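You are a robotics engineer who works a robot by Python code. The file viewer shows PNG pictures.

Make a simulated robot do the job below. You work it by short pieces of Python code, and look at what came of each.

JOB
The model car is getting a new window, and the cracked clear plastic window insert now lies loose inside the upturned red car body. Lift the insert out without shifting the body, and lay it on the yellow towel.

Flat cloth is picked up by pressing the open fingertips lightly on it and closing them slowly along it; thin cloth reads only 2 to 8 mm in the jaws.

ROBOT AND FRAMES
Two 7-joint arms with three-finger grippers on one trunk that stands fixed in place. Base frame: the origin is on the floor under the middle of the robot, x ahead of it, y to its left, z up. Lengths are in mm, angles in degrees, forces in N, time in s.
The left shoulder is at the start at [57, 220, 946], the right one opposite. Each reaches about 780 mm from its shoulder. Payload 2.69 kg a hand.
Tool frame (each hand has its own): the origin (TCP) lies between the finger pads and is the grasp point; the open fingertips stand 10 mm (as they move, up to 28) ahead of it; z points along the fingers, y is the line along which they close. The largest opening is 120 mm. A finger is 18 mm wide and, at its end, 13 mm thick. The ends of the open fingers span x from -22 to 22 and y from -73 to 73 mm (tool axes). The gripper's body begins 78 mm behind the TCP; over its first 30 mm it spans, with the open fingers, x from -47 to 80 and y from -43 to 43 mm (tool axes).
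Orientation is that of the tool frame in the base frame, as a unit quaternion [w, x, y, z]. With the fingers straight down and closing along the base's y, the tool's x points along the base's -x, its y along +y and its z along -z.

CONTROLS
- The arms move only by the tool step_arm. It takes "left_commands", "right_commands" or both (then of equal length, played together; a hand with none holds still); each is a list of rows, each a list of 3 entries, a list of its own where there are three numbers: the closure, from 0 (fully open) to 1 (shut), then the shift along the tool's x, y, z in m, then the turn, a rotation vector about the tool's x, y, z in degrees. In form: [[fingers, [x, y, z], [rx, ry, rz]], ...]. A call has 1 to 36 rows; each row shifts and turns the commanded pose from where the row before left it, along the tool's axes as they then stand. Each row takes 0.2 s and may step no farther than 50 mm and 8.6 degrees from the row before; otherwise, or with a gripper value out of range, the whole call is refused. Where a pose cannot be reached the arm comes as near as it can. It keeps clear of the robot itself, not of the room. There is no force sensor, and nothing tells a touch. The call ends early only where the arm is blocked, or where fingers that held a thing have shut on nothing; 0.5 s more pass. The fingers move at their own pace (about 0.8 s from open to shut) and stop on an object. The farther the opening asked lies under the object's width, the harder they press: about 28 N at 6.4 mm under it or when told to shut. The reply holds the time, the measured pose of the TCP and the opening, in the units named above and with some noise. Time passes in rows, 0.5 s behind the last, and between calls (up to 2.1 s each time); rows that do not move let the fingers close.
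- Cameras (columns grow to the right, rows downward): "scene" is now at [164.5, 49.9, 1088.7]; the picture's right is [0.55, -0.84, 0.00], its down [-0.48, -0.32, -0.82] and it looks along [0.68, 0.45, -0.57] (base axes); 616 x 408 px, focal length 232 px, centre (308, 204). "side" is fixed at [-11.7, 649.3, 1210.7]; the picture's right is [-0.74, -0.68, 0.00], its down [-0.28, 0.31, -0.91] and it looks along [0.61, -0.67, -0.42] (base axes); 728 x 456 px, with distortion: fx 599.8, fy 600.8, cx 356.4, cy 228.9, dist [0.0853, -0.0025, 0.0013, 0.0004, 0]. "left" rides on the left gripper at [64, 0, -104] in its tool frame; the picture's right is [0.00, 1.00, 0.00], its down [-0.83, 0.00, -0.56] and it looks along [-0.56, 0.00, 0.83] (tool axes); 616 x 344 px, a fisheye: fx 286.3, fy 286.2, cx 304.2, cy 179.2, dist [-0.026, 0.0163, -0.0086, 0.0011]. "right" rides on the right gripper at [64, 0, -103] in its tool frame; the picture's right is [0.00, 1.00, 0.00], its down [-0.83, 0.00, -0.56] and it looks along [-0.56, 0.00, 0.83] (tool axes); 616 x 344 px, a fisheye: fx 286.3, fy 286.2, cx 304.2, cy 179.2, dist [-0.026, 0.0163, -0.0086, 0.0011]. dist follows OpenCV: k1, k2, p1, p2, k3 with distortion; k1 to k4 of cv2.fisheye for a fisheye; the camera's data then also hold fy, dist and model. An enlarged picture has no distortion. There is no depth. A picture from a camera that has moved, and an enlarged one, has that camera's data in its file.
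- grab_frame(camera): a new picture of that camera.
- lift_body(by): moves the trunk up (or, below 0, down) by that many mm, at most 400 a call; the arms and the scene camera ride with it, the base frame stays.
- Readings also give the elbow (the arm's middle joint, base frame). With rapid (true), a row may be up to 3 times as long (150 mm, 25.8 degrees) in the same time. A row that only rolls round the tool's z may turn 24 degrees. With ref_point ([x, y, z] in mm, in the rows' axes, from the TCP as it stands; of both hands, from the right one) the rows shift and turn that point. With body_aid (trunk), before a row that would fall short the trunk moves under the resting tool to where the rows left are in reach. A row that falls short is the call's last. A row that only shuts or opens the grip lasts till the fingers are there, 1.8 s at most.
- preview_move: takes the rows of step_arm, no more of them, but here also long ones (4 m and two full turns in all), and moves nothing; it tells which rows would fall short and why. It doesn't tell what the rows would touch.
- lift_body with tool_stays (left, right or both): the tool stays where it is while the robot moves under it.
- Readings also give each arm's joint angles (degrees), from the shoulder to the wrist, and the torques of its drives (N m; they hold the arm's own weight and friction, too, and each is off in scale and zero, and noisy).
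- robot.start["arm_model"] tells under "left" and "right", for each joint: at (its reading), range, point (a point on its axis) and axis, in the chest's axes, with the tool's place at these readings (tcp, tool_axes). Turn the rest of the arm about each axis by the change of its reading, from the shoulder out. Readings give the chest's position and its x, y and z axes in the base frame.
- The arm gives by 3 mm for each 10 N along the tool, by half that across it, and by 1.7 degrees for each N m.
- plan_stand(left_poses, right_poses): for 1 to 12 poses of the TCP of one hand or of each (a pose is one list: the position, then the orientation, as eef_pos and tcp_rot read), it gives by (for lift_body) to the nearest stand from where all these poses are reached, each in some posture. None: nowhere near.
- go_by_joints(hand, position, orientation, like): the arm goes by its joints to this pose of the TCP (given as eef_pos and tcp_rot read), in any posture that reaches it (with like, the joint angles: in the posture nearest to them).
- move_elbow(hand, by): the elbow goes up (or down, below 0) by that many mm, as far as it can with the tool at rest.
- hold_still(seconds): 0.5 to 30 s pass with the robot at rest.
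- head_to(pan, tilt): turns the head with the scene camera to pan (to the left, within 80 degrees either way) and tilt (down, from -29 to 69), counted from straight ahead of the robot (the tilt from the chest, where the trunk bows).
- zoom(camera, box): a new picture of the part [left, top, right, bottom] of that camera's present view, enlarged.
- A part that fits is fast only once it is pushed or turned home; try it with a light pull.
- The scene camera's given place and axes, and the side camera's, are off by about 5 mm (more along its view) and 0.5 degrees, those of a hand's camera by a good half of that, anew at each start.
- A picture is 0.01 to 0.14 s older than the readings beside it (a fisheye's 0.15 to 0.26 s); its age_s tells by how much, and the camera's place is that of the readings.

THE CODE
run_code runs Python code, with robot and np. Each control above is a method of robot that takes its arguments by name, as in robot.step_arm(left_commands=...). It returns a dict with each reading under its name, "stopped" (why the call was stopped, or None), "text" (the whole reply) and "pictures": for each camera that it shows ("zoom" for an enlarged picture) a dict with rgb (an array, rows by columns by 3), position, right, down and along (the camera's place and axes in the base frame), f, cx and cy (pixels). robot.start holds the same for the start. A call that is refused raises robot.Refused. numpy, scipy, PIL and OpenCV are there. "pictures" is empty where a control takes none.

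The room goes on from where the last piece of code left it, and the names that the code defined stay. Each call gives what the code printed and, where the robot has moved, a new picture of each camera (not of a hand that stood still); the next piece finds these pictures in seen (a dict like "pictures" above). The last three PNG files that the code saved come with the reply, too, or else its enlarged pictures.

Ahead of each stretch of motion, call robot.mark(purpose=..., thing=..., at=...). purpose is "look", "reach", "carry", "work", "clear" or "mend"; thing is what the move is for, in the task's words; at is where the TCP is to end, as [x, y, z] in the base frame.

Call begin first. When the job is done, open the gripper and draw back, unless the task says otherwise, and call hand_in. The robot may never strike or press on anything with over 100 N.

Request:
begin()

```text
The code runs in /workdir/runs/start0.
time_s: 0.0
left_eef_pos: [440.3, 346.1, 984.3]
left_tcp_rot: [0.0, 0.0, 1.0, 0.0]
left_opening: 120.1
left_joint angles: [169.6, -16.9, -62.5, 75.1, 42.2, -95.6, -48.5]
left_joint torques: [9.52, -0.9, -2.53, -5.99, -0.18, -0.05, -0.07]
left_elbow: [247.8, 159.4, 1159.4]
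right_eef_pos: [405.0, -6.5, 969.3]
right_tcp_rot: [0.0, -0.001, 1.0, 0.001]
right_opening: 120.0
right_joint angles: [169.6, 6.4, 66.5, 76.0, -38.2, -90.8, 58.9]
right_joint torques: [9.77, 2.1, 4.17, -4.07, -0.02, 0.03, -0.09]
right_elbow: [251.3, -227.5, 1161.7]
trunk travel left (down, up): [-318.0, 120.0]
chest position: [39.5, 0.7, 954.3]
chest axes: [[0.8736, 0.0, -0.4866], [0.0, 1.0, 0.0], [0.4866, 0.0, 0.8736]]
head pan, tilt: [33.3, 35.1]
at 0 s; pictures: scene, right, left, side
```

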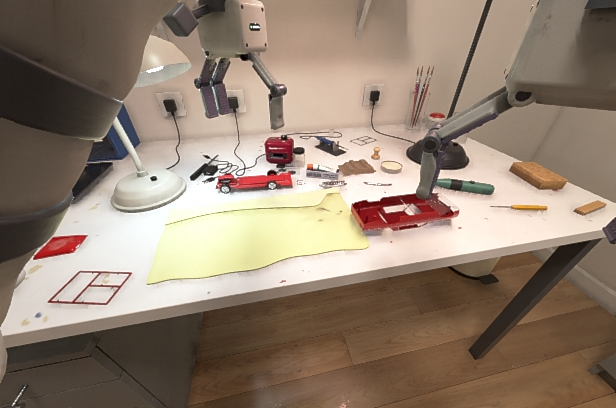

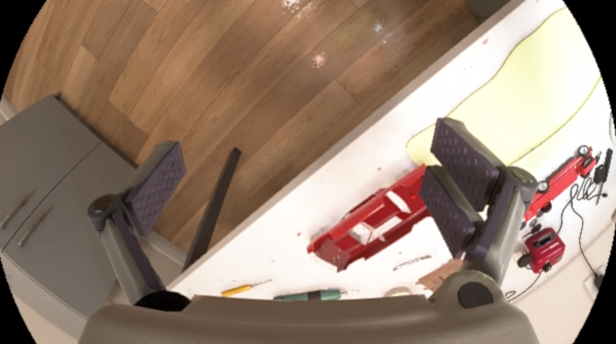

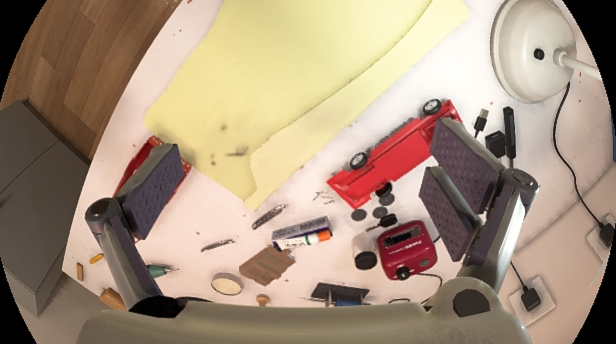

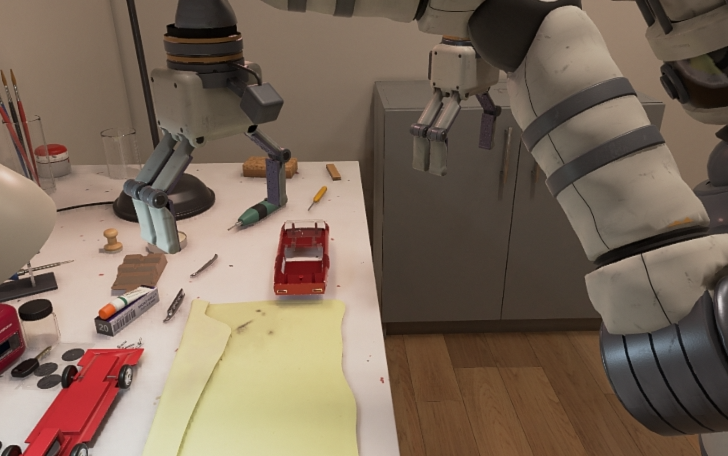

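```python
from PIL import Image
import json
def save(p,name):
    Image.fromarray(p['rgb']).save(name)
Z={}
for cam,box in [('scene',[340,175,470,255]),('side',[255,205,350,310]),('right',[295,150,445,280])]:
    r=robot.zoom(camera=cam,box=box)
    p=r['pictures']['zoom']; Z[cam]=p
    print({k:(v if k!='rgb' else v.shape) for k,v in p.items()})
    save(p,f'z_{cam}.png')
print(robot.start.keys())
for c,p in robot.start['pictures'].items():
    print(c,{k:(v if k!='rgb' else v.shape) for k,v in p.items()})
print(robot.start['arm_model'])
```

```text
{'position': array([ 164.5,   49.9, 1088.7]), 'right': array([ 0.5494, -0.8356,  0.    ]), 'down': array([-0.4802, -0.3158, -0.8184]), 'along': array([ 0.6838,  0.4496, -0.5747]), 'f': 1098.6, 'cx': -151.6, 'cy': 151.9, 'age_s': 0.04, 'rgb': (408, 616, 3)}
{'position': array([ -11.7,  649.3, 1210.7]), 'right': array([-0.7362, -0.6767,  0.    ]), 'down': array([-0.2843,  0.3093, -0.9075]), 'along': array([ 0.6141, -0.6681, -0.4201]), 'f': 2598.8, 'cx': 597.0, 'cy': 103.1, 'age_s': 0.09, 'rgb': (453, 728, 3)}
{'position': array([ 341.3,   -7.4, 1073.7]), 'right': array([-5.3e-03,  1.0e+00, -5.0e-04]), 'down': array([0.8295, 0.0047, 0.5584]), 'along': array([ 0.5584,  0.0026, -0.8295]), 'f': 1023.7, 'cx': 34.3, 'cy': 157.2, 'age_s': 0.192, 'rgb': (616, 616, 3)}
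dict_keys(['stopped', 'text', 'time_s', 'left_eef_pos', 'left_tcp_rot', 'left_opening', 'left_joint angles', 'left_joint torques', 'left_elbow', 'right_eef_pos', 'right_tcp_rot', 'right_opening', 'right_joint angles', 'right_joint torques', 'right_elbow', 'trunk travel left (down, up)', 'chest position', 'chest axes', 'head pan, tilt', 'pictures', 'arm_model'])
scene {'position': array([ 164.5,   49.9, 1088.7]), 'right': array([ 0.5494, -0.8356,  0.    ]), 'down': array([-0.4802, -0.3158, -0.8184]), 'along': array([ 0.6838,  0.4496, -0.5747]), 'f': 231.8, 'cx': 308.0, 'cy': 204.0, 'age_s': 0.04, 'rgb': (408, 616, 3)}
right {'position': array([ 341.3,   -7.4, 1073.7]), 'right': array([-5.3e-03,  1.0e+00, -5.0e-04]), 'down': array([0.8295, 0.0047, 0.5584]), 'along': array([ 0.5584,  0.0026, -0.8295]), 'f': 286.3, 'cx': 304.2, 'cy': 179.2, 'fy': 286.2, 'dist': array([-0.026 ,  0.0163, -0.0086,  0.0011]), 'model': 'fisheye', 'age_s': 0.192, 'rgb': (344, 616, 3)}
left {'position': array([ 375.7,  347.5, 1089.2]), 'right': array([ 6.2e-03,  1.0e+00, -4.0e-04]), 'down': array([ 0.8305, -0.005 ,  0.557 ]), 'along': array([ 0.557 , -0.0038, -0.8306]), 'f': 286.3, 'cx': 304.2, 'cy': 179.2, 'fy': 286.2, 'dist': array([-0.026 ,  0.0163, -0.0086,  0.0011]), 'model': 'fisheye', 'age_s': 0.166, 'rgb': (344, 616, 3)}
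side {'position': array([ -11.7,  649.3, 1210.7]), 'right': array([-0.7362, -0.6767,  0.    ]), 'down': array([-0.2843,  0.3093, -0.9075]), 'along': array([ 0.6141, -0.6681, -0.4201]), 'f': 599.8, 'cx': 356.4, 'cy': 228.9, 'fy': 600.8, 'dist': array([ 0.0853, -0.0025,  0.0013,  0.0004,  0.    ]), 'model': 'radial', 'age_s': 0.09, 'rgb': (456, 728, 3)}
{'left': {'at': [169.6, -16.95, -62.49, 75.13, 42.2, -95.61, -48.49], 'range': [[-66.0, 170.0], [-23.0, 147.0], [-147.0, 147.0], [2.0, 144.0], [-164.0, 164.0], [-115.0, 115.0], [-172.0, 172.0]], 'point': [[20.0, 154.2, 0.0], [20.0, 220.2, 0.0], [35.1, 194.8, 82.2], [84.5, 159.3, 278.8], [131.0, 209.3, 338.3], [227.6, 345.5, 412.6], [254.4, 345.5, 364.6]], 'axis': [[0.0, -1.0, 0.0], [-0.9836, 0.0, 0.1806], [-0.1728, 0.2915, -0.9408], [-0.848, 0.4418, 0.2926], [-0.5285, -0.7452, -0.4066], [0.6541, -0.6628, 0.3646], [-0.4869, 0.0, 0.8735]], 'slides': [False, False, False, False, False, False, False], 'tcp': [335.0, 345.5, 220.1], 'tool_axes': [[-0.8735, 0.0001, -0.4869], [0.0001, 1.0, 0.0], [0.4869, 0.0, -0.8735]]}, 'right': {'at': [169.6, 6.35, 66.48, 75.96, -38.25, -90.83, 58.94], 'range': [[-66.0, 170.0], [-23.0, 147.0], [-147.0, 147.0], [2.0, 144.0], [-164.0, 164.0], [-115.0, 115.0], [-172.0, 172.0]], 'point': [[20.0, -154.2, 0.0], [20.0, -220.2, 0.0], [35.7, -229.9, 85.4], [83.9, -226.6, 285.4], [124.0, -162.2, 334.8], [204.8, -5.5, 383.1], [231.7, -5.5, 335.1]], 'axis': [[0.0, -1.0, 0.0], [0.9836, 0.0, -0.1806], [0.1795, -0.1106, 0.9775], [-0.8939, 0.3966, 0.209], [0.4421, 0.8572, 0.264], [0.7481, -0.5148, 0.4188], [0.4885, 0.0, -0.8726]], 'slides': [False, False, False, False, False, False, False], 'tcp': [312.5, -5.5, 190.7], 'tool_axes': [[-0.8726, -0.0013, -0.4884], [-0.0011, 1.0, -0.0006], [0.4885, 0.0, -0.8726]]}}
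at 0 s; pictures: z_scene.png, z_side.png, z_right.png
```

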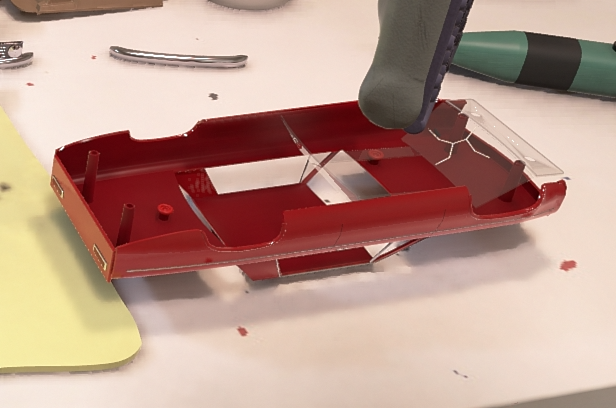

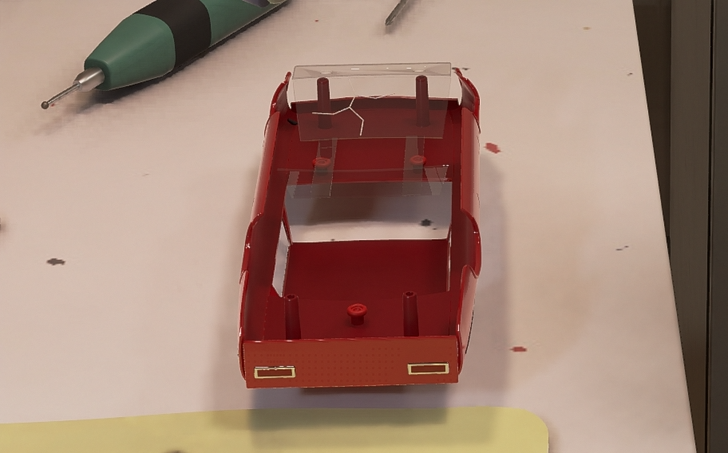

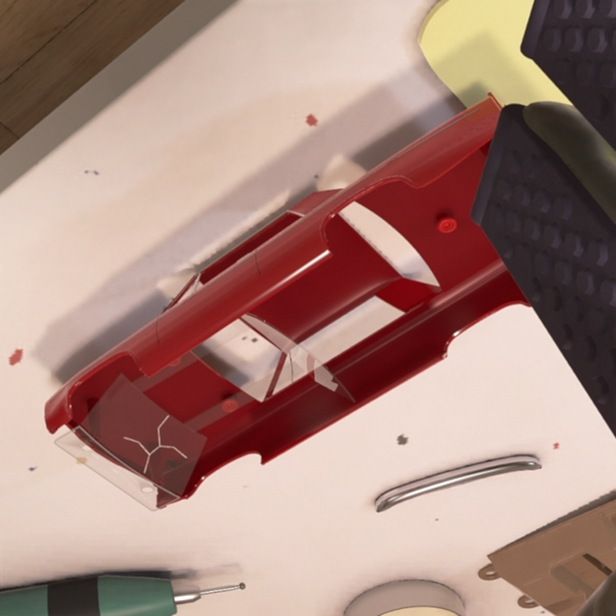

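```python
Z2={}
for cam,box in [('scene',[390,185,465,235]),('side',[275,213,335,258]),('right',[305,205,390,280])]:
    r=robot.zoom(camera=cam,box=box)
    p=r['pictures']['zoom']; Z2[cam]=p
    print({k:(v if k!='rgb' else v.shape) for k,v in p.items()})
    im=Image.fromarray(p['rgb']); im=im.resize((im.width*2,im.height*2),Image.LANCZOS); im.save(f'z_{cam}.png')
```

```text
{'position': array([ 164.5,   49.9, 1088.7]), 'right': array([ 0.5494, -0.8356,  0.    ]), 'down': array([-0.4802, -0.3158, -0.8184]), 'along': array([ 0.6838,  0.4496, -0.5747]), 'f': 1891.8, 'cx': -667.1, 'cy': 155.0, 'age_s': 0.04, 'rgb': (408, 616, 3)}
{'position': array([ -11.7,  649.3, 1210.7]), 'right': array([-0.7362, -0.6767,  0.    ]), 'down': array([-0.2843,  0.3093, -0.9075]), 'along': array([ 0.6141, -0.6681, -0.4201]), 'f': 6052.9, 'cx': 882.3, 'cy': 160.4, 'age_s': 0.09, 'rgb': (453, 728, 3)}
{'position': array([ 341.3,   -7.4, 1073.7]), 'right': array([-5.3e-03,  1.0e+00, -5.0e-04]), 'down': array([0.8295, 0.0047, 0.5584]), 'along': array([ 0.5584,  0.0026, -0.8295]), 'f': 1912.3, 'cx': -5.5, 'cy': -143.8, 'age_s': 0.192, 'rgb': (616, 616, 3)}
at 0 s; pictures: z_scene.png, z_side.png, z_right.png
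```

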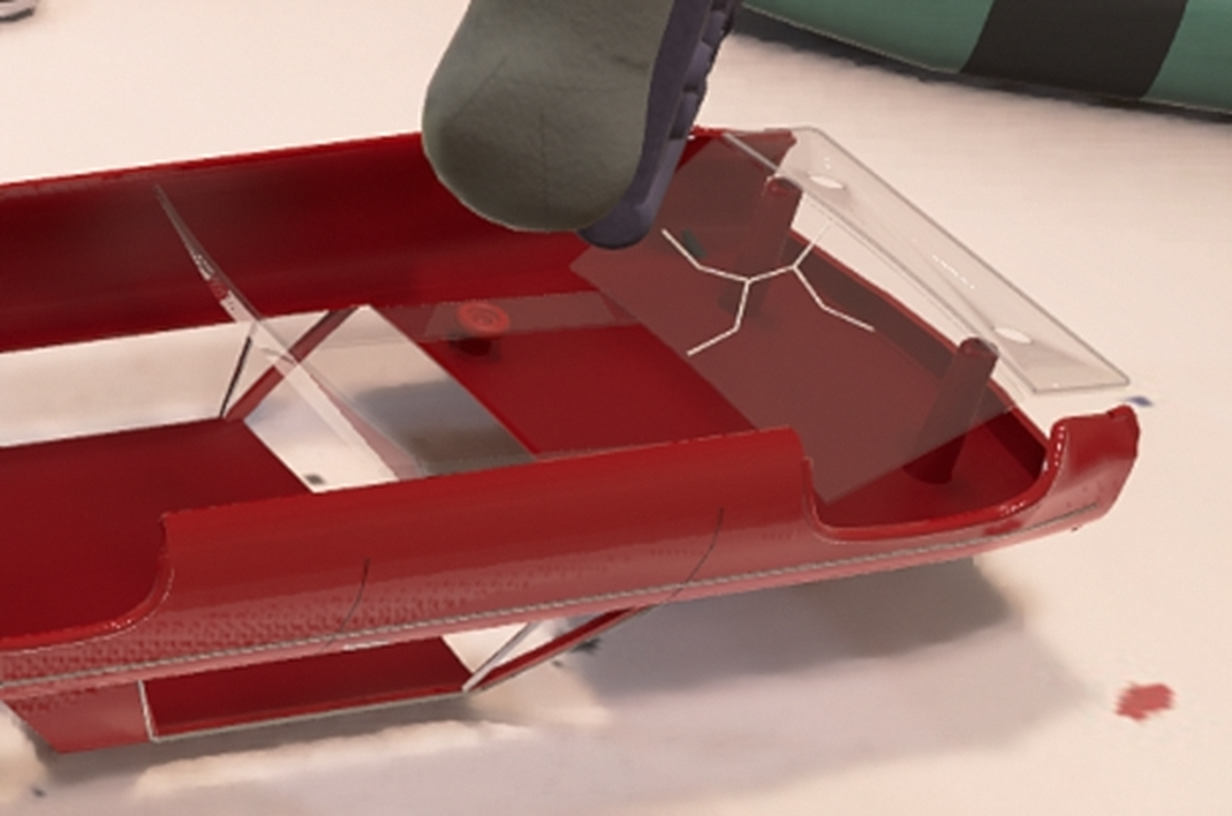

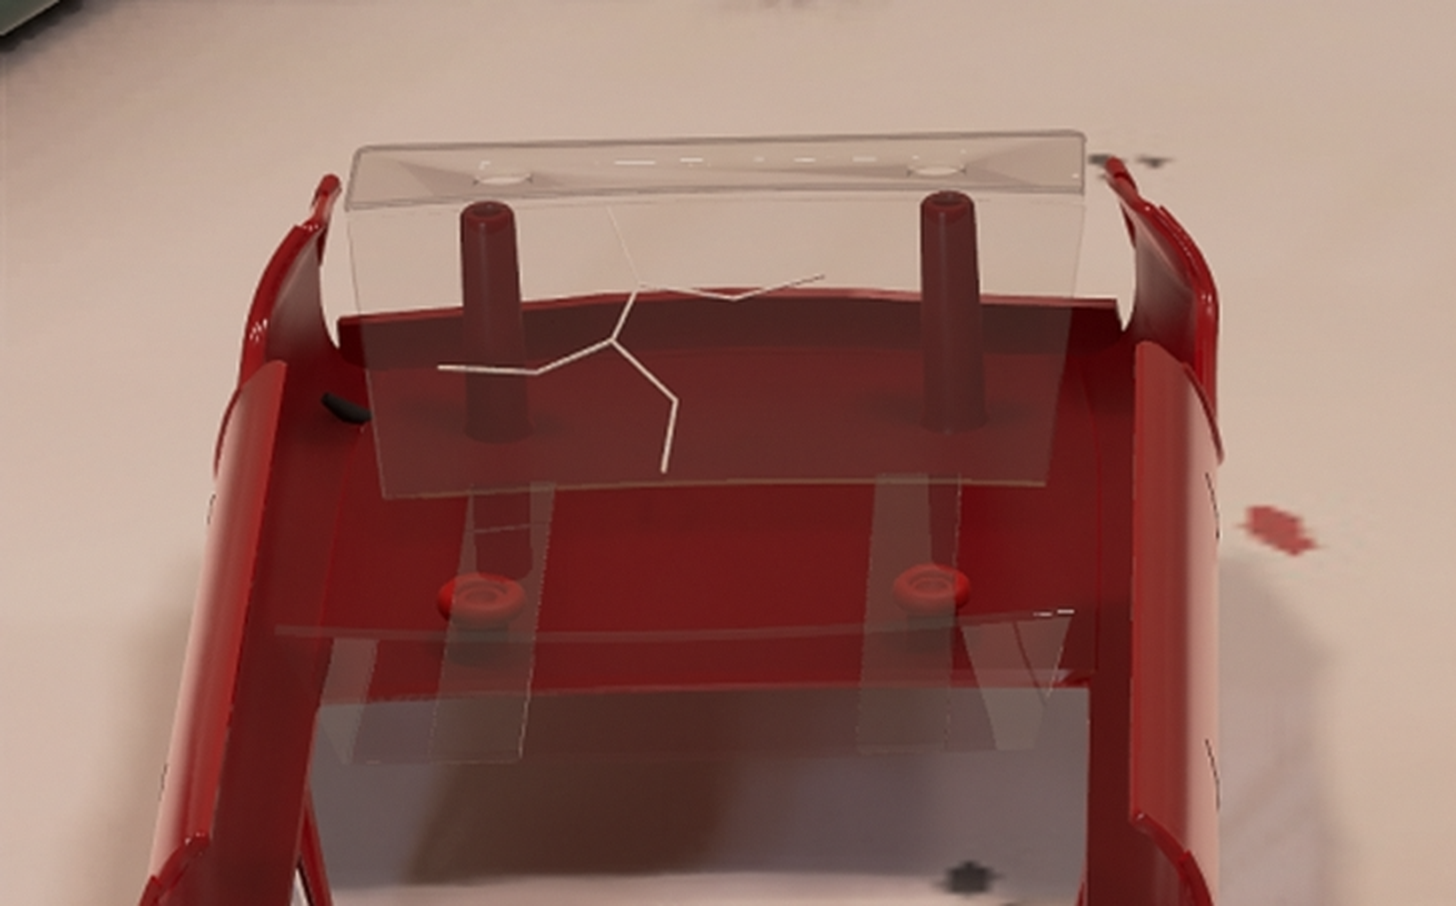

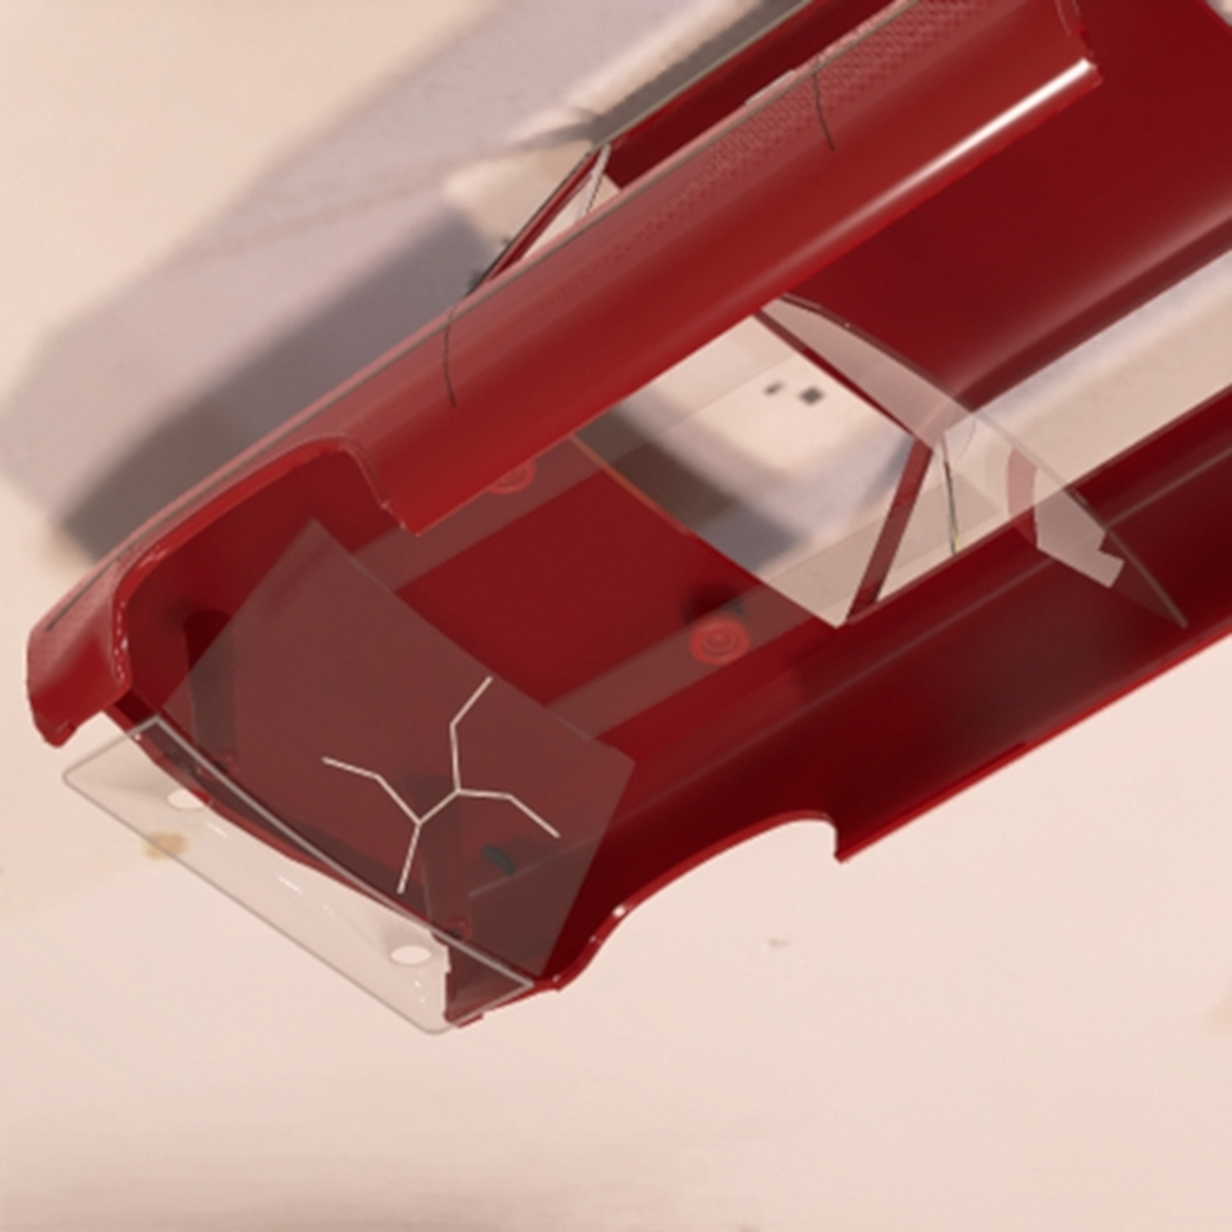

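```python
def ray(p,u,v,s=1):
    u=(u+0.5)/s-0.5 if s!=1 else u; v=(v+0.5)/s-0.5 if s!=1 else v
    d=p['along']+p['right']*(u-p['cx'])/p['f']+p['down']*(v-p['cy'])/p['f']
    return np.array(p['position'],float),d/np.linalg.norm(d)
def tri(rays):
    A=np.zeros((3,3));b=np.zeros(3)
    for o,d in rays:
        M=np.eye(3)-np.outer(d,d);A+=M;b+=M@o
    x=np.linalg.solve(A,b)
    return x,[round(float(np.linalg.norm(np.cross(x-o,d))),1) for o,d in rays]
def proj(p,X,s=1):
    d=np.array(X)-p['position'];z=d@p['along']
    u=p['cx']+p['f']*(d@p['right'])/z; v=p['cy']+p['f']*(d@p['down'])/z
    return np.array([(u+.5)*s-.5,(v+.5)*s-.5])
F={
'tab_farL':dict(side=(355,148),scene=(808,127),right=(433,1036)),
'tab_farR':dict(side=(1085,131),scene=(1132,383),right=(61,775)),
'tab_nearL':dict(side=(346,208),scene=(722,133),right=(532,985)),
'tab_nearR':dict(side=(1084,190),scene=(1033,390),right=(158,719)),
'holeL':dict(side=(503,178),scene=(826,181),right=(410,954)),
'holeR':dict(side=(936,171),scene=(1012,335),right=(186,798)),
'paneBL':dict(side=(385,497),scene=(570,265),right=(635,765)),
'paneBR':dict(side=(1045,485),scene=(825,503),right=(315,518)),
'crack1':dict(side=(612,341),scene=(748,281),right=(458,791)),
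'crack2':dict(side=(638,287),scene=(795,266),right=(419,822)),
'crack3':dict(side=(439,368),scene=(664,231),right=(558,835)),
'crack4':dict(side=(664,471),scene=(689,354),right=(490,679)),
'crack5':dict(side=(824,276),scene=(873,329),right=(324,760)),
'rearTL':dict(side=(276,628),scene=(157,185),right=(1186,627)),
'pinL':dict(side=(481,597),scene=(483,317),right=(719,640)),
'postL':dict(side=(487,210),scene=(783,184),right=(457,925)),
'postR':dict(side=(947,200),scene=(978,346)),
'archL':dict(side=(280,362),right=(841,861)),
'archR':dict(side=(1142,343),scene=(793,428),right=(415,533)),
'arch2R':dict(side=(1140,815),scene=(167,515),right=(1100,78)),
}
P={}
for k,v in F.items():
    x,e=tri([ray(Z2[c],*uv,s=2) for c,uv in v.items()]);P[k]=x
    print(k,x.round(1),e)
```

```text
tab_farL [706.   45.1 799.6] [3.5, 4.0, 0.9]
tab_farR [662.6   1.6 799.7] [3.1, 3.7, 0.6]
tab_nearL [695.7  55.1 800.6] [3.5, 4.0, 0.7]
tab_nearR [652.5  11.8 800.7] [3.2, 3.6, 0.4]
holeL [691.7  41.2 799.8] [3.4, 4.0, 0.7]
holeR [666.5  15.3 799.4] [3.2, 3.7, 0.5]
paneBL [678.7  67.2 783.7] [3.5, 3.7, 0.5]
paneBR [640.5  28.8 783.2] [3.1, 3.3, 0.2]
crack1 [673.7  45.9 792. ] [3.3, 3.8, 0.5]
crack2 [675.3  41.4 795.1] [3.5, 4.0, 0.5]
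crack3 [681.9  57.8 791.1] [3.4, 3.8, 0.5]
crack4 [664.1  49.4 784.3] [3.3, 3.5, 0.3]
crack5 [664.6  30.3 795.5] [3.4, 3.7, 0.4]
rearTL [634.2 116.3 804. ] [3.1, 3.5, 1.0]
pinL [658.8  74.5 783.6] [3.3, 3.7, 0.7]
postL [687.9  46.2 799.5] [3.1, 4.2, 1.1]
postR [662.1  18.6 799.3] [3.4, 3.4]
archL [669.3  84.8 802.6] [1.4, 1.4]
archR [620.8  36.2 804.7] [2.9, 3.4, 0.5]
arch2R [562.   95.1 804.5] [2.6, 2.8, 0.7]
at 0 s; pictures: none, as the robot has not moved
```

```python
from scipy.spatial.transform import Rotation as Rot
def q2R(q): return Rot.from_quat([q[1],q[2],q[3],q[0]]).as_matrix()
def R2q(R):
    q=Rot.from_matrix(R).as_quat(); return [float(q[3]),float(q[0]),float(q[1]),float(q[2])]
a=np.array([1,-1,0])/2**.5; l=np.array([1,1,0])/2**.5; up=np.array([0,0,1.])
def frame(y,z):
    z=z/np.linalg.norm(z); y=y-z*(y@z); y/=np.linalg.norm(y); return np.c_[np.cross(y,z),y,z]
C=np.array([648.5,59,801])
for hand in ['left','right']:
  for sgn in [1,-1]:
    R=frame(sgn*a,-up)
    poses=[list(C)+R2q(R),list(C+[0,0,60])+R2q(R),[470,270,775]+R2q(R)]
    poses=[[float(x) for x in p] for p in poses]
    try:
        r=robot.plan_stand(**{hand+'_poses':poses}); print(hand,sgn,r['text'])
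    except Exception as e: print(hand,sgn,'ERR',e)
Z3={}
for cam,box in [('scene',[370,185,430,235]),('right',[345,195,405,255]),('side',[275,230,335,270])]:
    r=robot.zoom(camera=cam,box=box)
    p=r['pictures']['zoom']; Z3[cam]=p
    im=Image.fromarray(p['rgb']); im=im.resize((im.width*2,im.height*2),Image.LANCZOS)
    A=np.array(im).astype(float)/255
    Image.fromarray((A**0.7*255).astype(np.uint8)).save(f'z_{cam}.png')
```

```text
left 1 by: None
left -1 by: None
right 1 by: None
right -1 by: None
at 0 s; pictures: scene, side, z_scene.png, z_right.png, z_side.png
```

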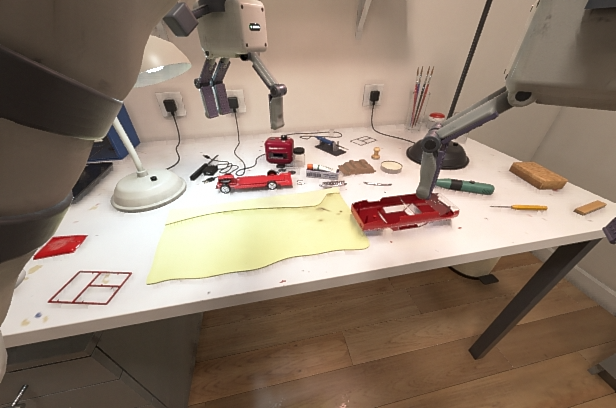

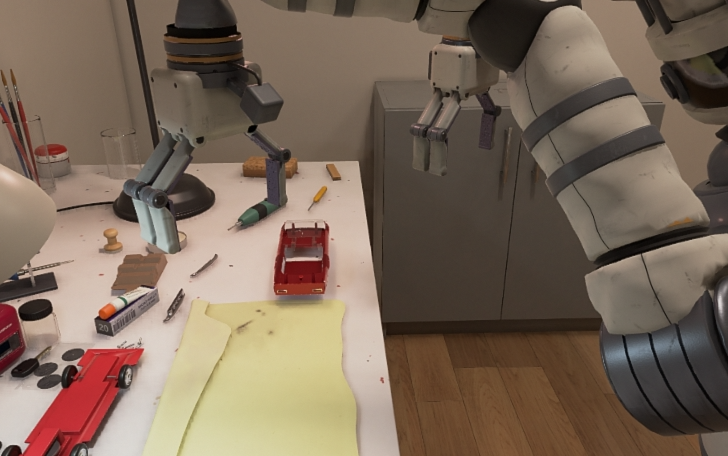

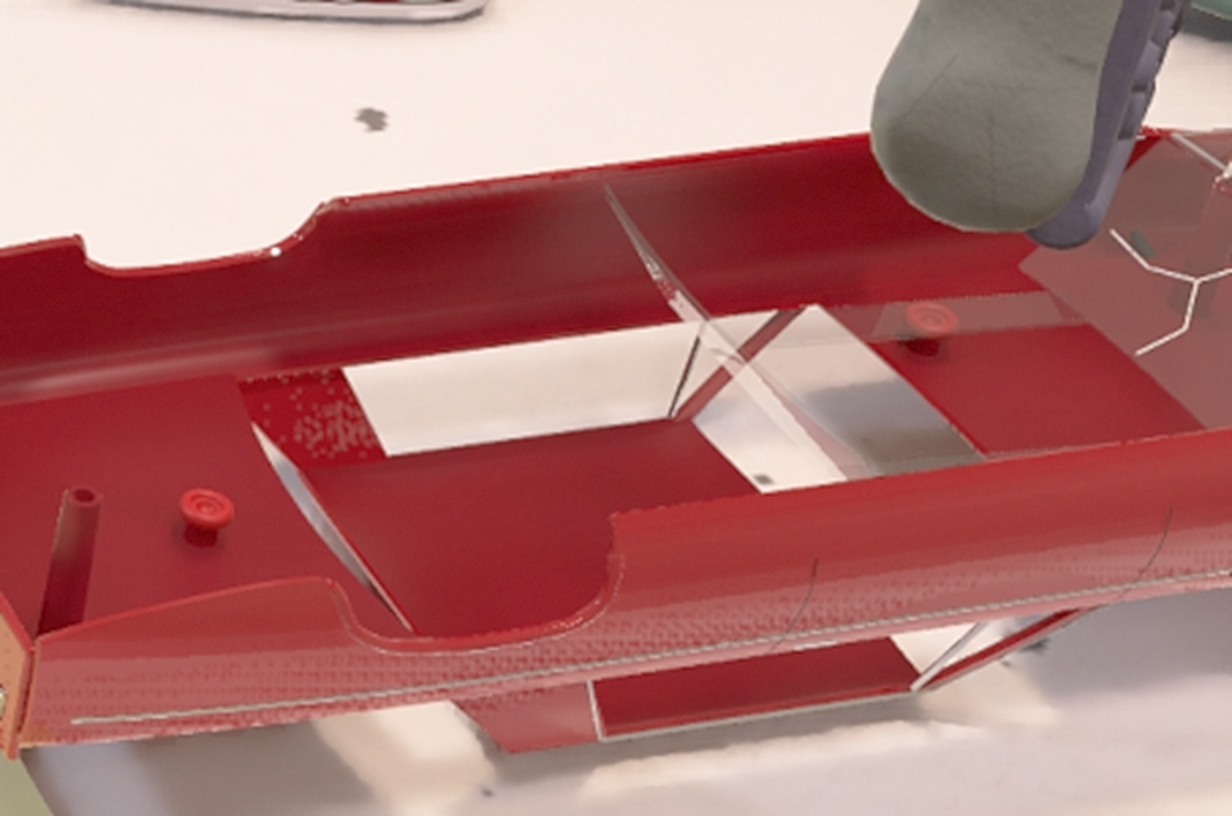

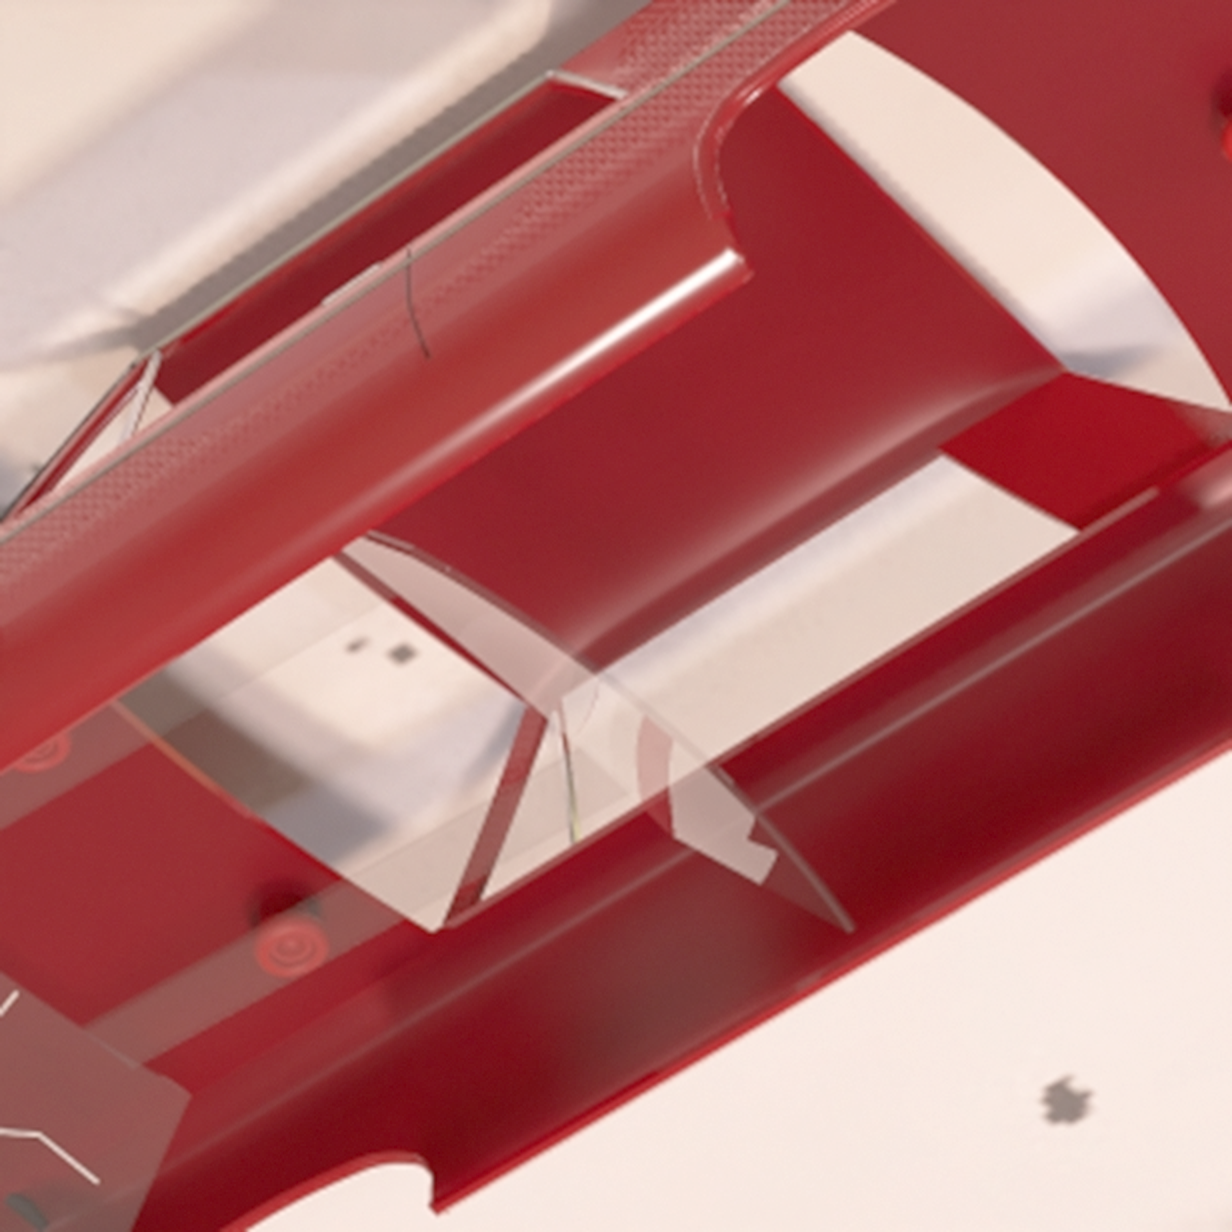

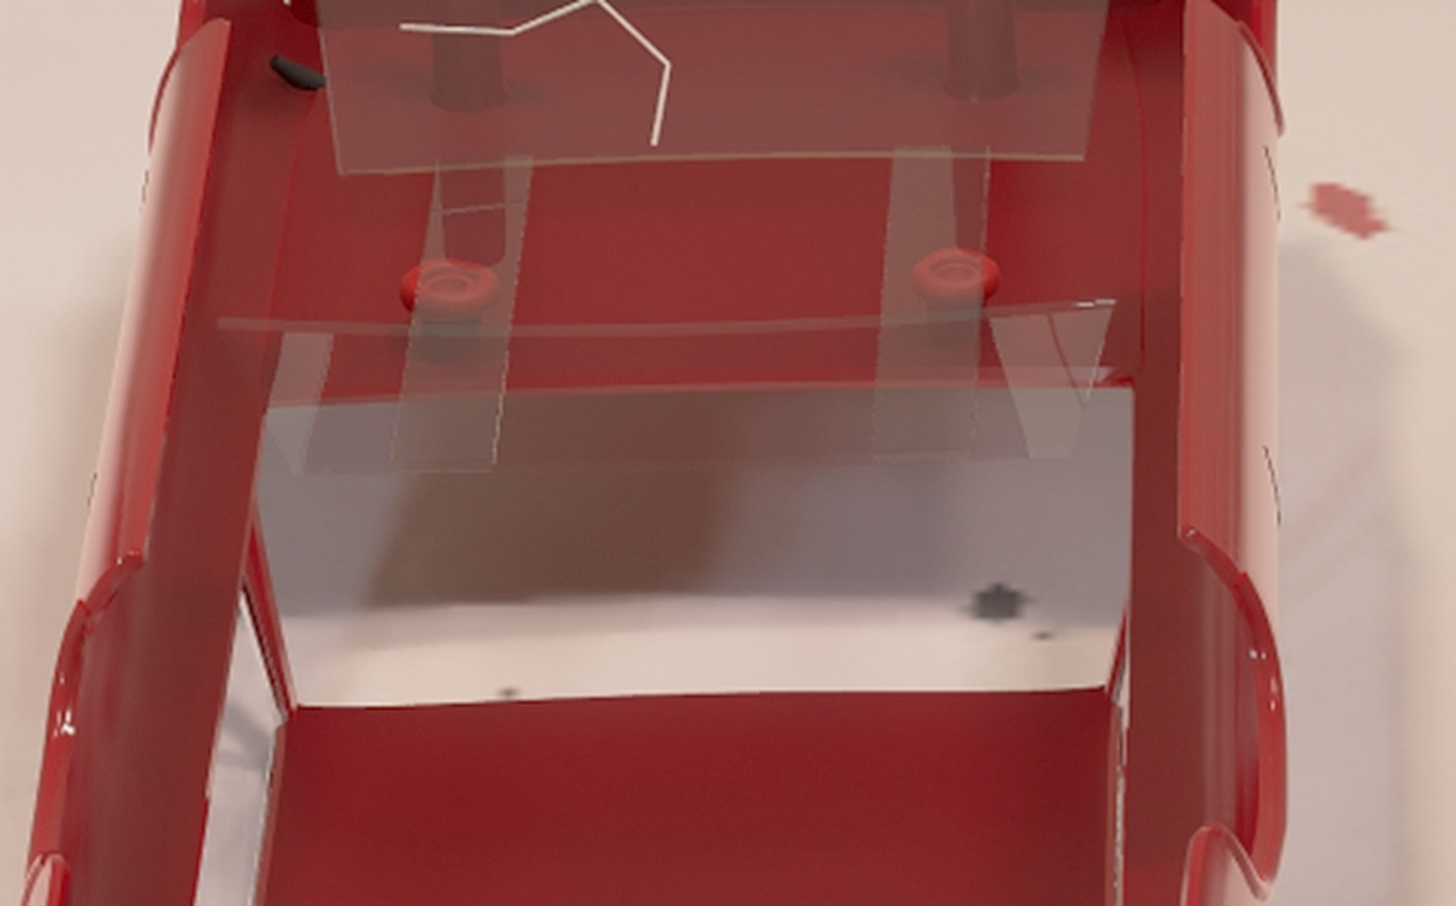

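```python
Z4={}
for cam,box in [('scene',[280,160,410,250]),('side',[85,220,355,390]),('left',[140,95,350,275])]:
    r=robot.zoom(camera=cam,box=box)
    p=r['pictures']['zoom']; Z4[cam]=p
    print({k:(v if k!='rgb' else v.shape) for k,v in p.items()})
    im=Image.fromarray(p['rgb']); im=im.resize((im.width*2,im.height*2),Image.LANCZOS); im.save(f'z_{cam}.png')
```

```text
{'position': array([ 164.5,   49.9, 1088.7]), 'right': array([ 0.5494, -0.8356,  0.    ]), 'down': array([-0.4802, -0.3158, -0.8184]), 'along': array([ 0.6838,  0.4496, -0.5747]), 'f': 1051.0, 'cx': 140.3, 'cy': 199.5, 'age_s': 0.04, 'rgb': (408, 616, 3)}
{'position': array([ -11.7,  649.3, 1210.7]), 'right': array([-0.7362, -0.6767,  0.    ]), 'down': array([-0.2843,  0.3093, -0.9075]), 'along': array([ 0.6141, -0.6681, -0.4201]), 'f': 1612.9, 'cx': 724.9, 'cy': 23.8, 'age_s': 0.09, 'rgb': (453, 728, 3)}
{'position': array([ 375.7,  347.5, 1089.2]), 'right': array([ 6.2e-03,  1.0e+00, -4.0e-04]), 'down': array([ 0.8305, -0.005 ,  0.557 ]), 'along': array([ 0.557 , -0.0038, -0.8306]), 'f': 722.4, 'cx': 494.3, 'cy': 288.8, 'age_s': 0.166, 'rgb': (616, 616, 3)}
at 0 s; pictures: z_scene.png, z_side.png, z_left.png
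```

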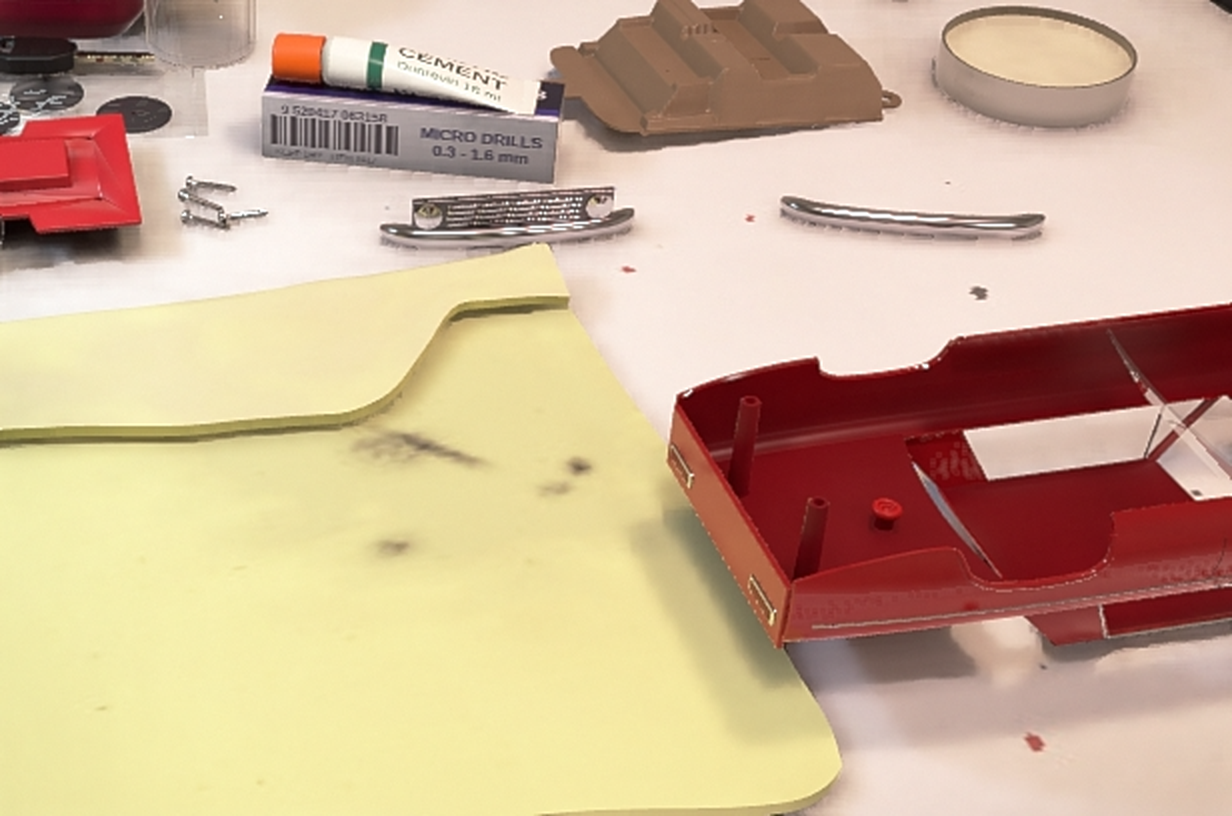

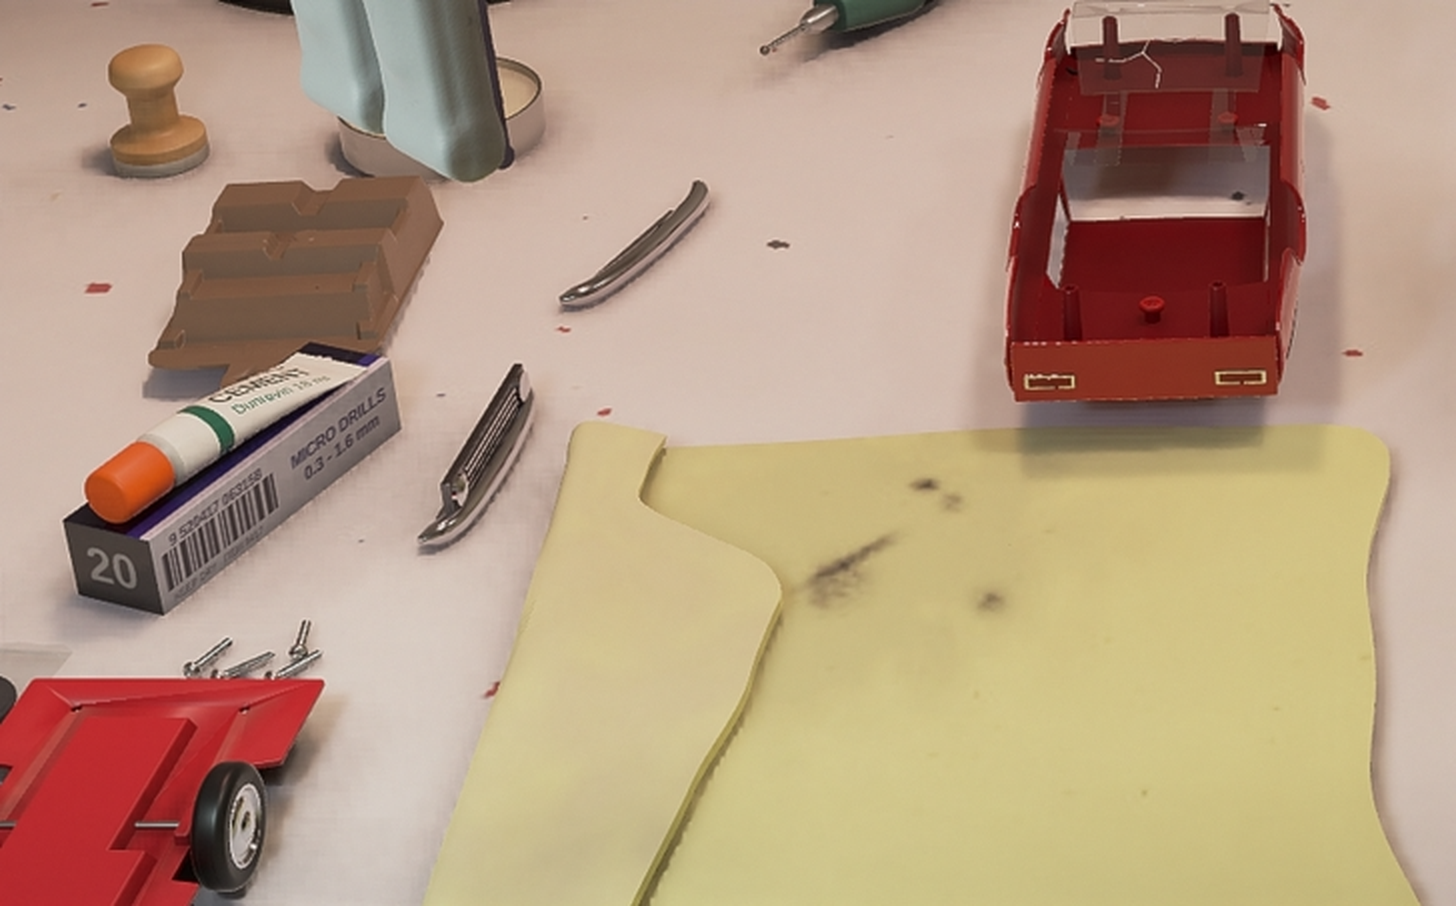

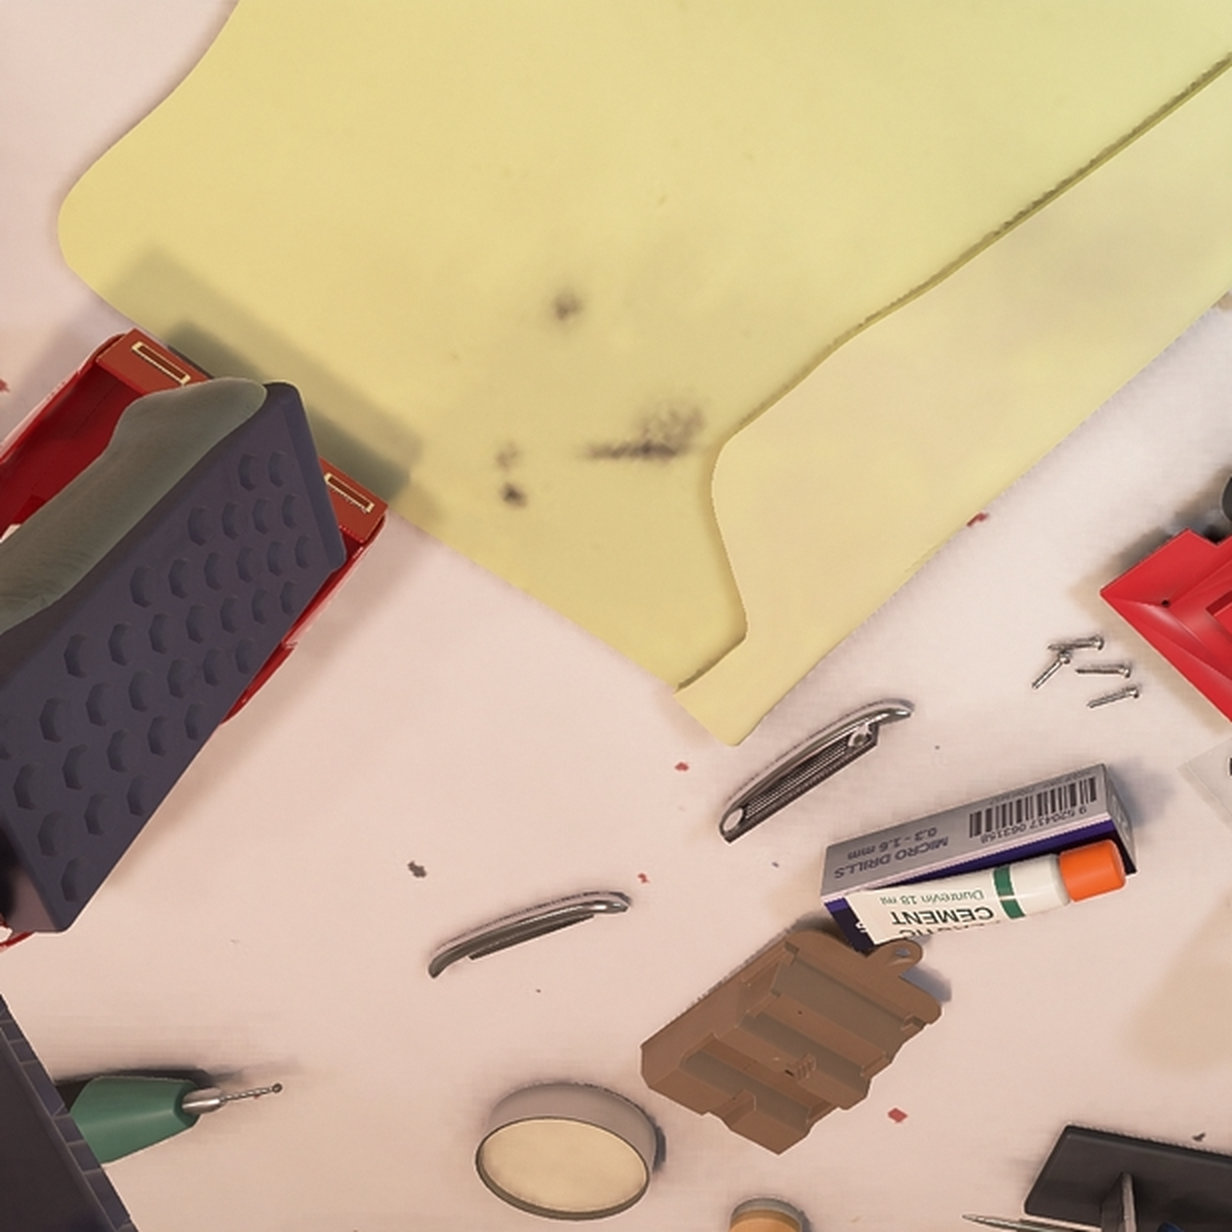

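```python
from scipy.optimize import least_squares
OBS=[]  # name, cam, pic, u, v, s
for k,v in F.items():
    for c,uv in v.items(): OBS.append((k,c,Z2[c],*uv,2))
F4={
't_grey':dict(scene=(979,292),side=(778,244),left=(417,870)),
't_red1':dict(scene=(628,269),side=(604,412),left=(682,767)),
't_red2':dict(scene=(750,218),side=(564,329),left=(643,878)),
't_dot':dict(scene=(947,183),side=(585,217),left=(538,991)),
't_red3':dict(scene=(1034,742),side=(1353,353)),
't_red4':dict(side=(98,288),left=(897,1115)),
't_red5':dict(side=(1321,103)),
'w_1':dict(scene=(579,466),side=(925,485),left=(513,494)),
'w_2':dict(scene=(396,547),side=(991,600),left=(566,305)),
'fold':dict(scene=(569,296),side=(665,435),left=(676,693)),
'chas':dict(scene=(141,223),side=(324,681),left=(1101,594)),
'boxb':dict(scene=(262,155),side=(164,614),left=(1104,765)),
'burr':dict(side=(765,50),left=(277,1087)),
'tailR':dict(scene=(779,648),side=(1277,394),left=(135,329)),
'tailL':dict(scene=(668,460),side=(1015,401),left=(387,504)),
'pinRear':dict(scene=(886,508),side=(1152,304)),
}
for k,v in F4.items():
    for c,uv in v.items(): OBS.append((k,c,Z4[c],*uv,2))
for k,uv in {'t_grey':(402.5,439.5),'t_red2':(556.5,445.5),'t_red3':(311.5,120),'t_red5':(15.5,356.5),'burr':(242,586),'t_dot':(436.5,519.5),'pinRear':(447,225)}.items():
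    OBS.append((k,'right',Z['right'],*uv,1))
OBS.append(('t_red5','scene',Z2['scene'],1145,700,2))
CAMS=['scene','side','left','right']
def corr(p,d):
    B=np.c_[p['right'],p['down'],p['along']]
    B2=B@Rot.from_rotvec(np.radians(d[3:6])).as_matrix()
    q=dict(p); q['position']=p['position']+B@d[:3]; q['right'],q['down'],q['along']=B2.T
    return q
def BA(OBS,verbose=True):
    names=sorted({o[0] for o in OBS if sum(1 for x in OBS if x[0]==o[0])>1})
    O=[o for o in OBS if o[0] in names]
    X0=np.array([tri([ray(o[2],o[3],o[4],o[5]) for o in O if o[0]==n])[0] for n in names])
    def res(x,split=False):
        D=x[:24].reshape(4,6); zt=x[24]; X=x[25:].reshape(-1,3); r=[]; cache={}
        for n,c,p,u,v,s in O:
            if id(p) not in cache: cache[id(p)]=corr(p,D[CAMS.index(c)])
            r+=list((proj(cache[id(p)],X[names.index(n)],s)-[u,v])/(1.0*s))
        if split: return np.array(r).reshape(-1,2)
        for i,c in enumerate(CAMS):
            k=1 if i<2 else .55
            r+=list(D[i]/(k*np.array([3.5,3.5,6,.35,.35,.35])))
        r+=[(X[i,2]-zt)/.2 for i,n in enumerate(names) if n.startswith('t_')]
        return np.array(r)
    s=least_squares(res,np.r_[np.zeros(24),750,X0.ravel()],loss='soft_l1',f_scale=2)
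    D=s.x[:24].reshape(4,6);X=dict(zip(names,s.x[25:].reshape(-1,3)))
    if verbose:
        print(D.round(2),'table',s.x[24]); r=res(s.x,True); print('rms',np.sqrt((r**2).mean()))
        for o,e in zip(O,r):
            if np.linalg.norm(e)>2: print('big',o[0],o[1],e.round(1))
    return dict(zip(CAMS,D)),X,s.x[24]
D,P,zt=BA(OBS)
for k,x in P.items(): print(k,x.round(1),'a,l',round(x@a,1),round(x@l,1))
```

```text
[[ 2.57  1.18  9.81 -0.17  0.12  0.2 ]
 [-0.44  0.1  -2.64  0.14 -0.03  0.32]
 [-0.16 -0.22 -0.42  0.02  0.02 -0.19]
 [ 0.25  0.01 -2.46  0.06  0.01  0.1 ]] table 758.749865232538
rms 0.43183714435230186
big postL right [-0.2  3.3]
arch2R [561.9  95.3 804.5] a,l 329.9 464.7
archL [669.4  85.3 804.8] a,l 413.0 533.7
archR [620.7  36.5 804.5] a,l 413.1 464.7
boxb [664.  380.4 759.3] a,l 200.5 738.5
burr [800.5  98.2 771.9] a,l 496.6 635.5
chas [593.7 375.9 770.9] a,l 154.0 685.6
crack1 [674.   46.  791.6] a,l 444.0 509.1
crack2 [675.5  41.5 794.6] a,l 448.4 507.0
crack3 [682.3  57.8 790.7] a,l 441.6 523.3
crack4 [664.3  49.6 784.1] a,l 434.7 504.8
crack5 [664.7  30.5 795.2] a,l 448.5 491.6
fold [631.5 256.3 766.4] a,l 265.3 627.8
holeL [692.   41.3 799.4] a,l 460.2 518.5
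holeR [666.5  15.6 799.1] a,l 460.3 482.3
paneBL [679.   67.2 783.3] a,l 432.6 527.7
paneBR [640.4  29.1 783.1] a,l 432.2 473.4
pinL [659.   74.6 783.3] a,l 413.3 518.7
pinRear [565.4 142.9 783.3] a,l 298.8 500.8
postL [688.4  46.2 799.1] a,l 454.1 519.4
postR [661.6  19.  799. ] a,l 454.4 481.3
rearTL [634.6 116.2 803.8] a,l 366.5 530.9
t_dot [766.  191.7 758.8] a,l 406.1 677.2
t_grey [708.4 163.2 758.8] a,l 385.5 616.3
t_red1 [665.4 253.2 758.8] a,l 291.5 649.5
t_red2 [712.1 234.9 758.8] a,l 337.5 669.6
t_red3 [536.3  95.  758.7] a,l 312.0 446.4
t_red4 [834.1 311.7 758.7] a,l 369.4 810.2
t_red5 [656.1 -13.7 758.8] a,l 473.6 454.2
tab_farL [706.4  45.1 799.1] a,l 467.7 531.4
tab_farR [662.6   1.9 799.4] a,l 467.2 469.8
tab_nearL [696.1  55.1 800.1] a,l 453.2 531.2
tab_nearR [652.4  12.1 800.4] a,l 452.8 469.9
tailL [561.3 195.2 778.2] a,l 258.9 534.9
tailR [513.6 147.2 777.7] a,l 259.1 467.2
w_1 [568.3 220.9 761.5] a,l 245.6 558.0
w_2 [515.3 243.5 761.5] a,l 192.2 536.5
at 0 s; pictures: none, as the robot has not moved
```

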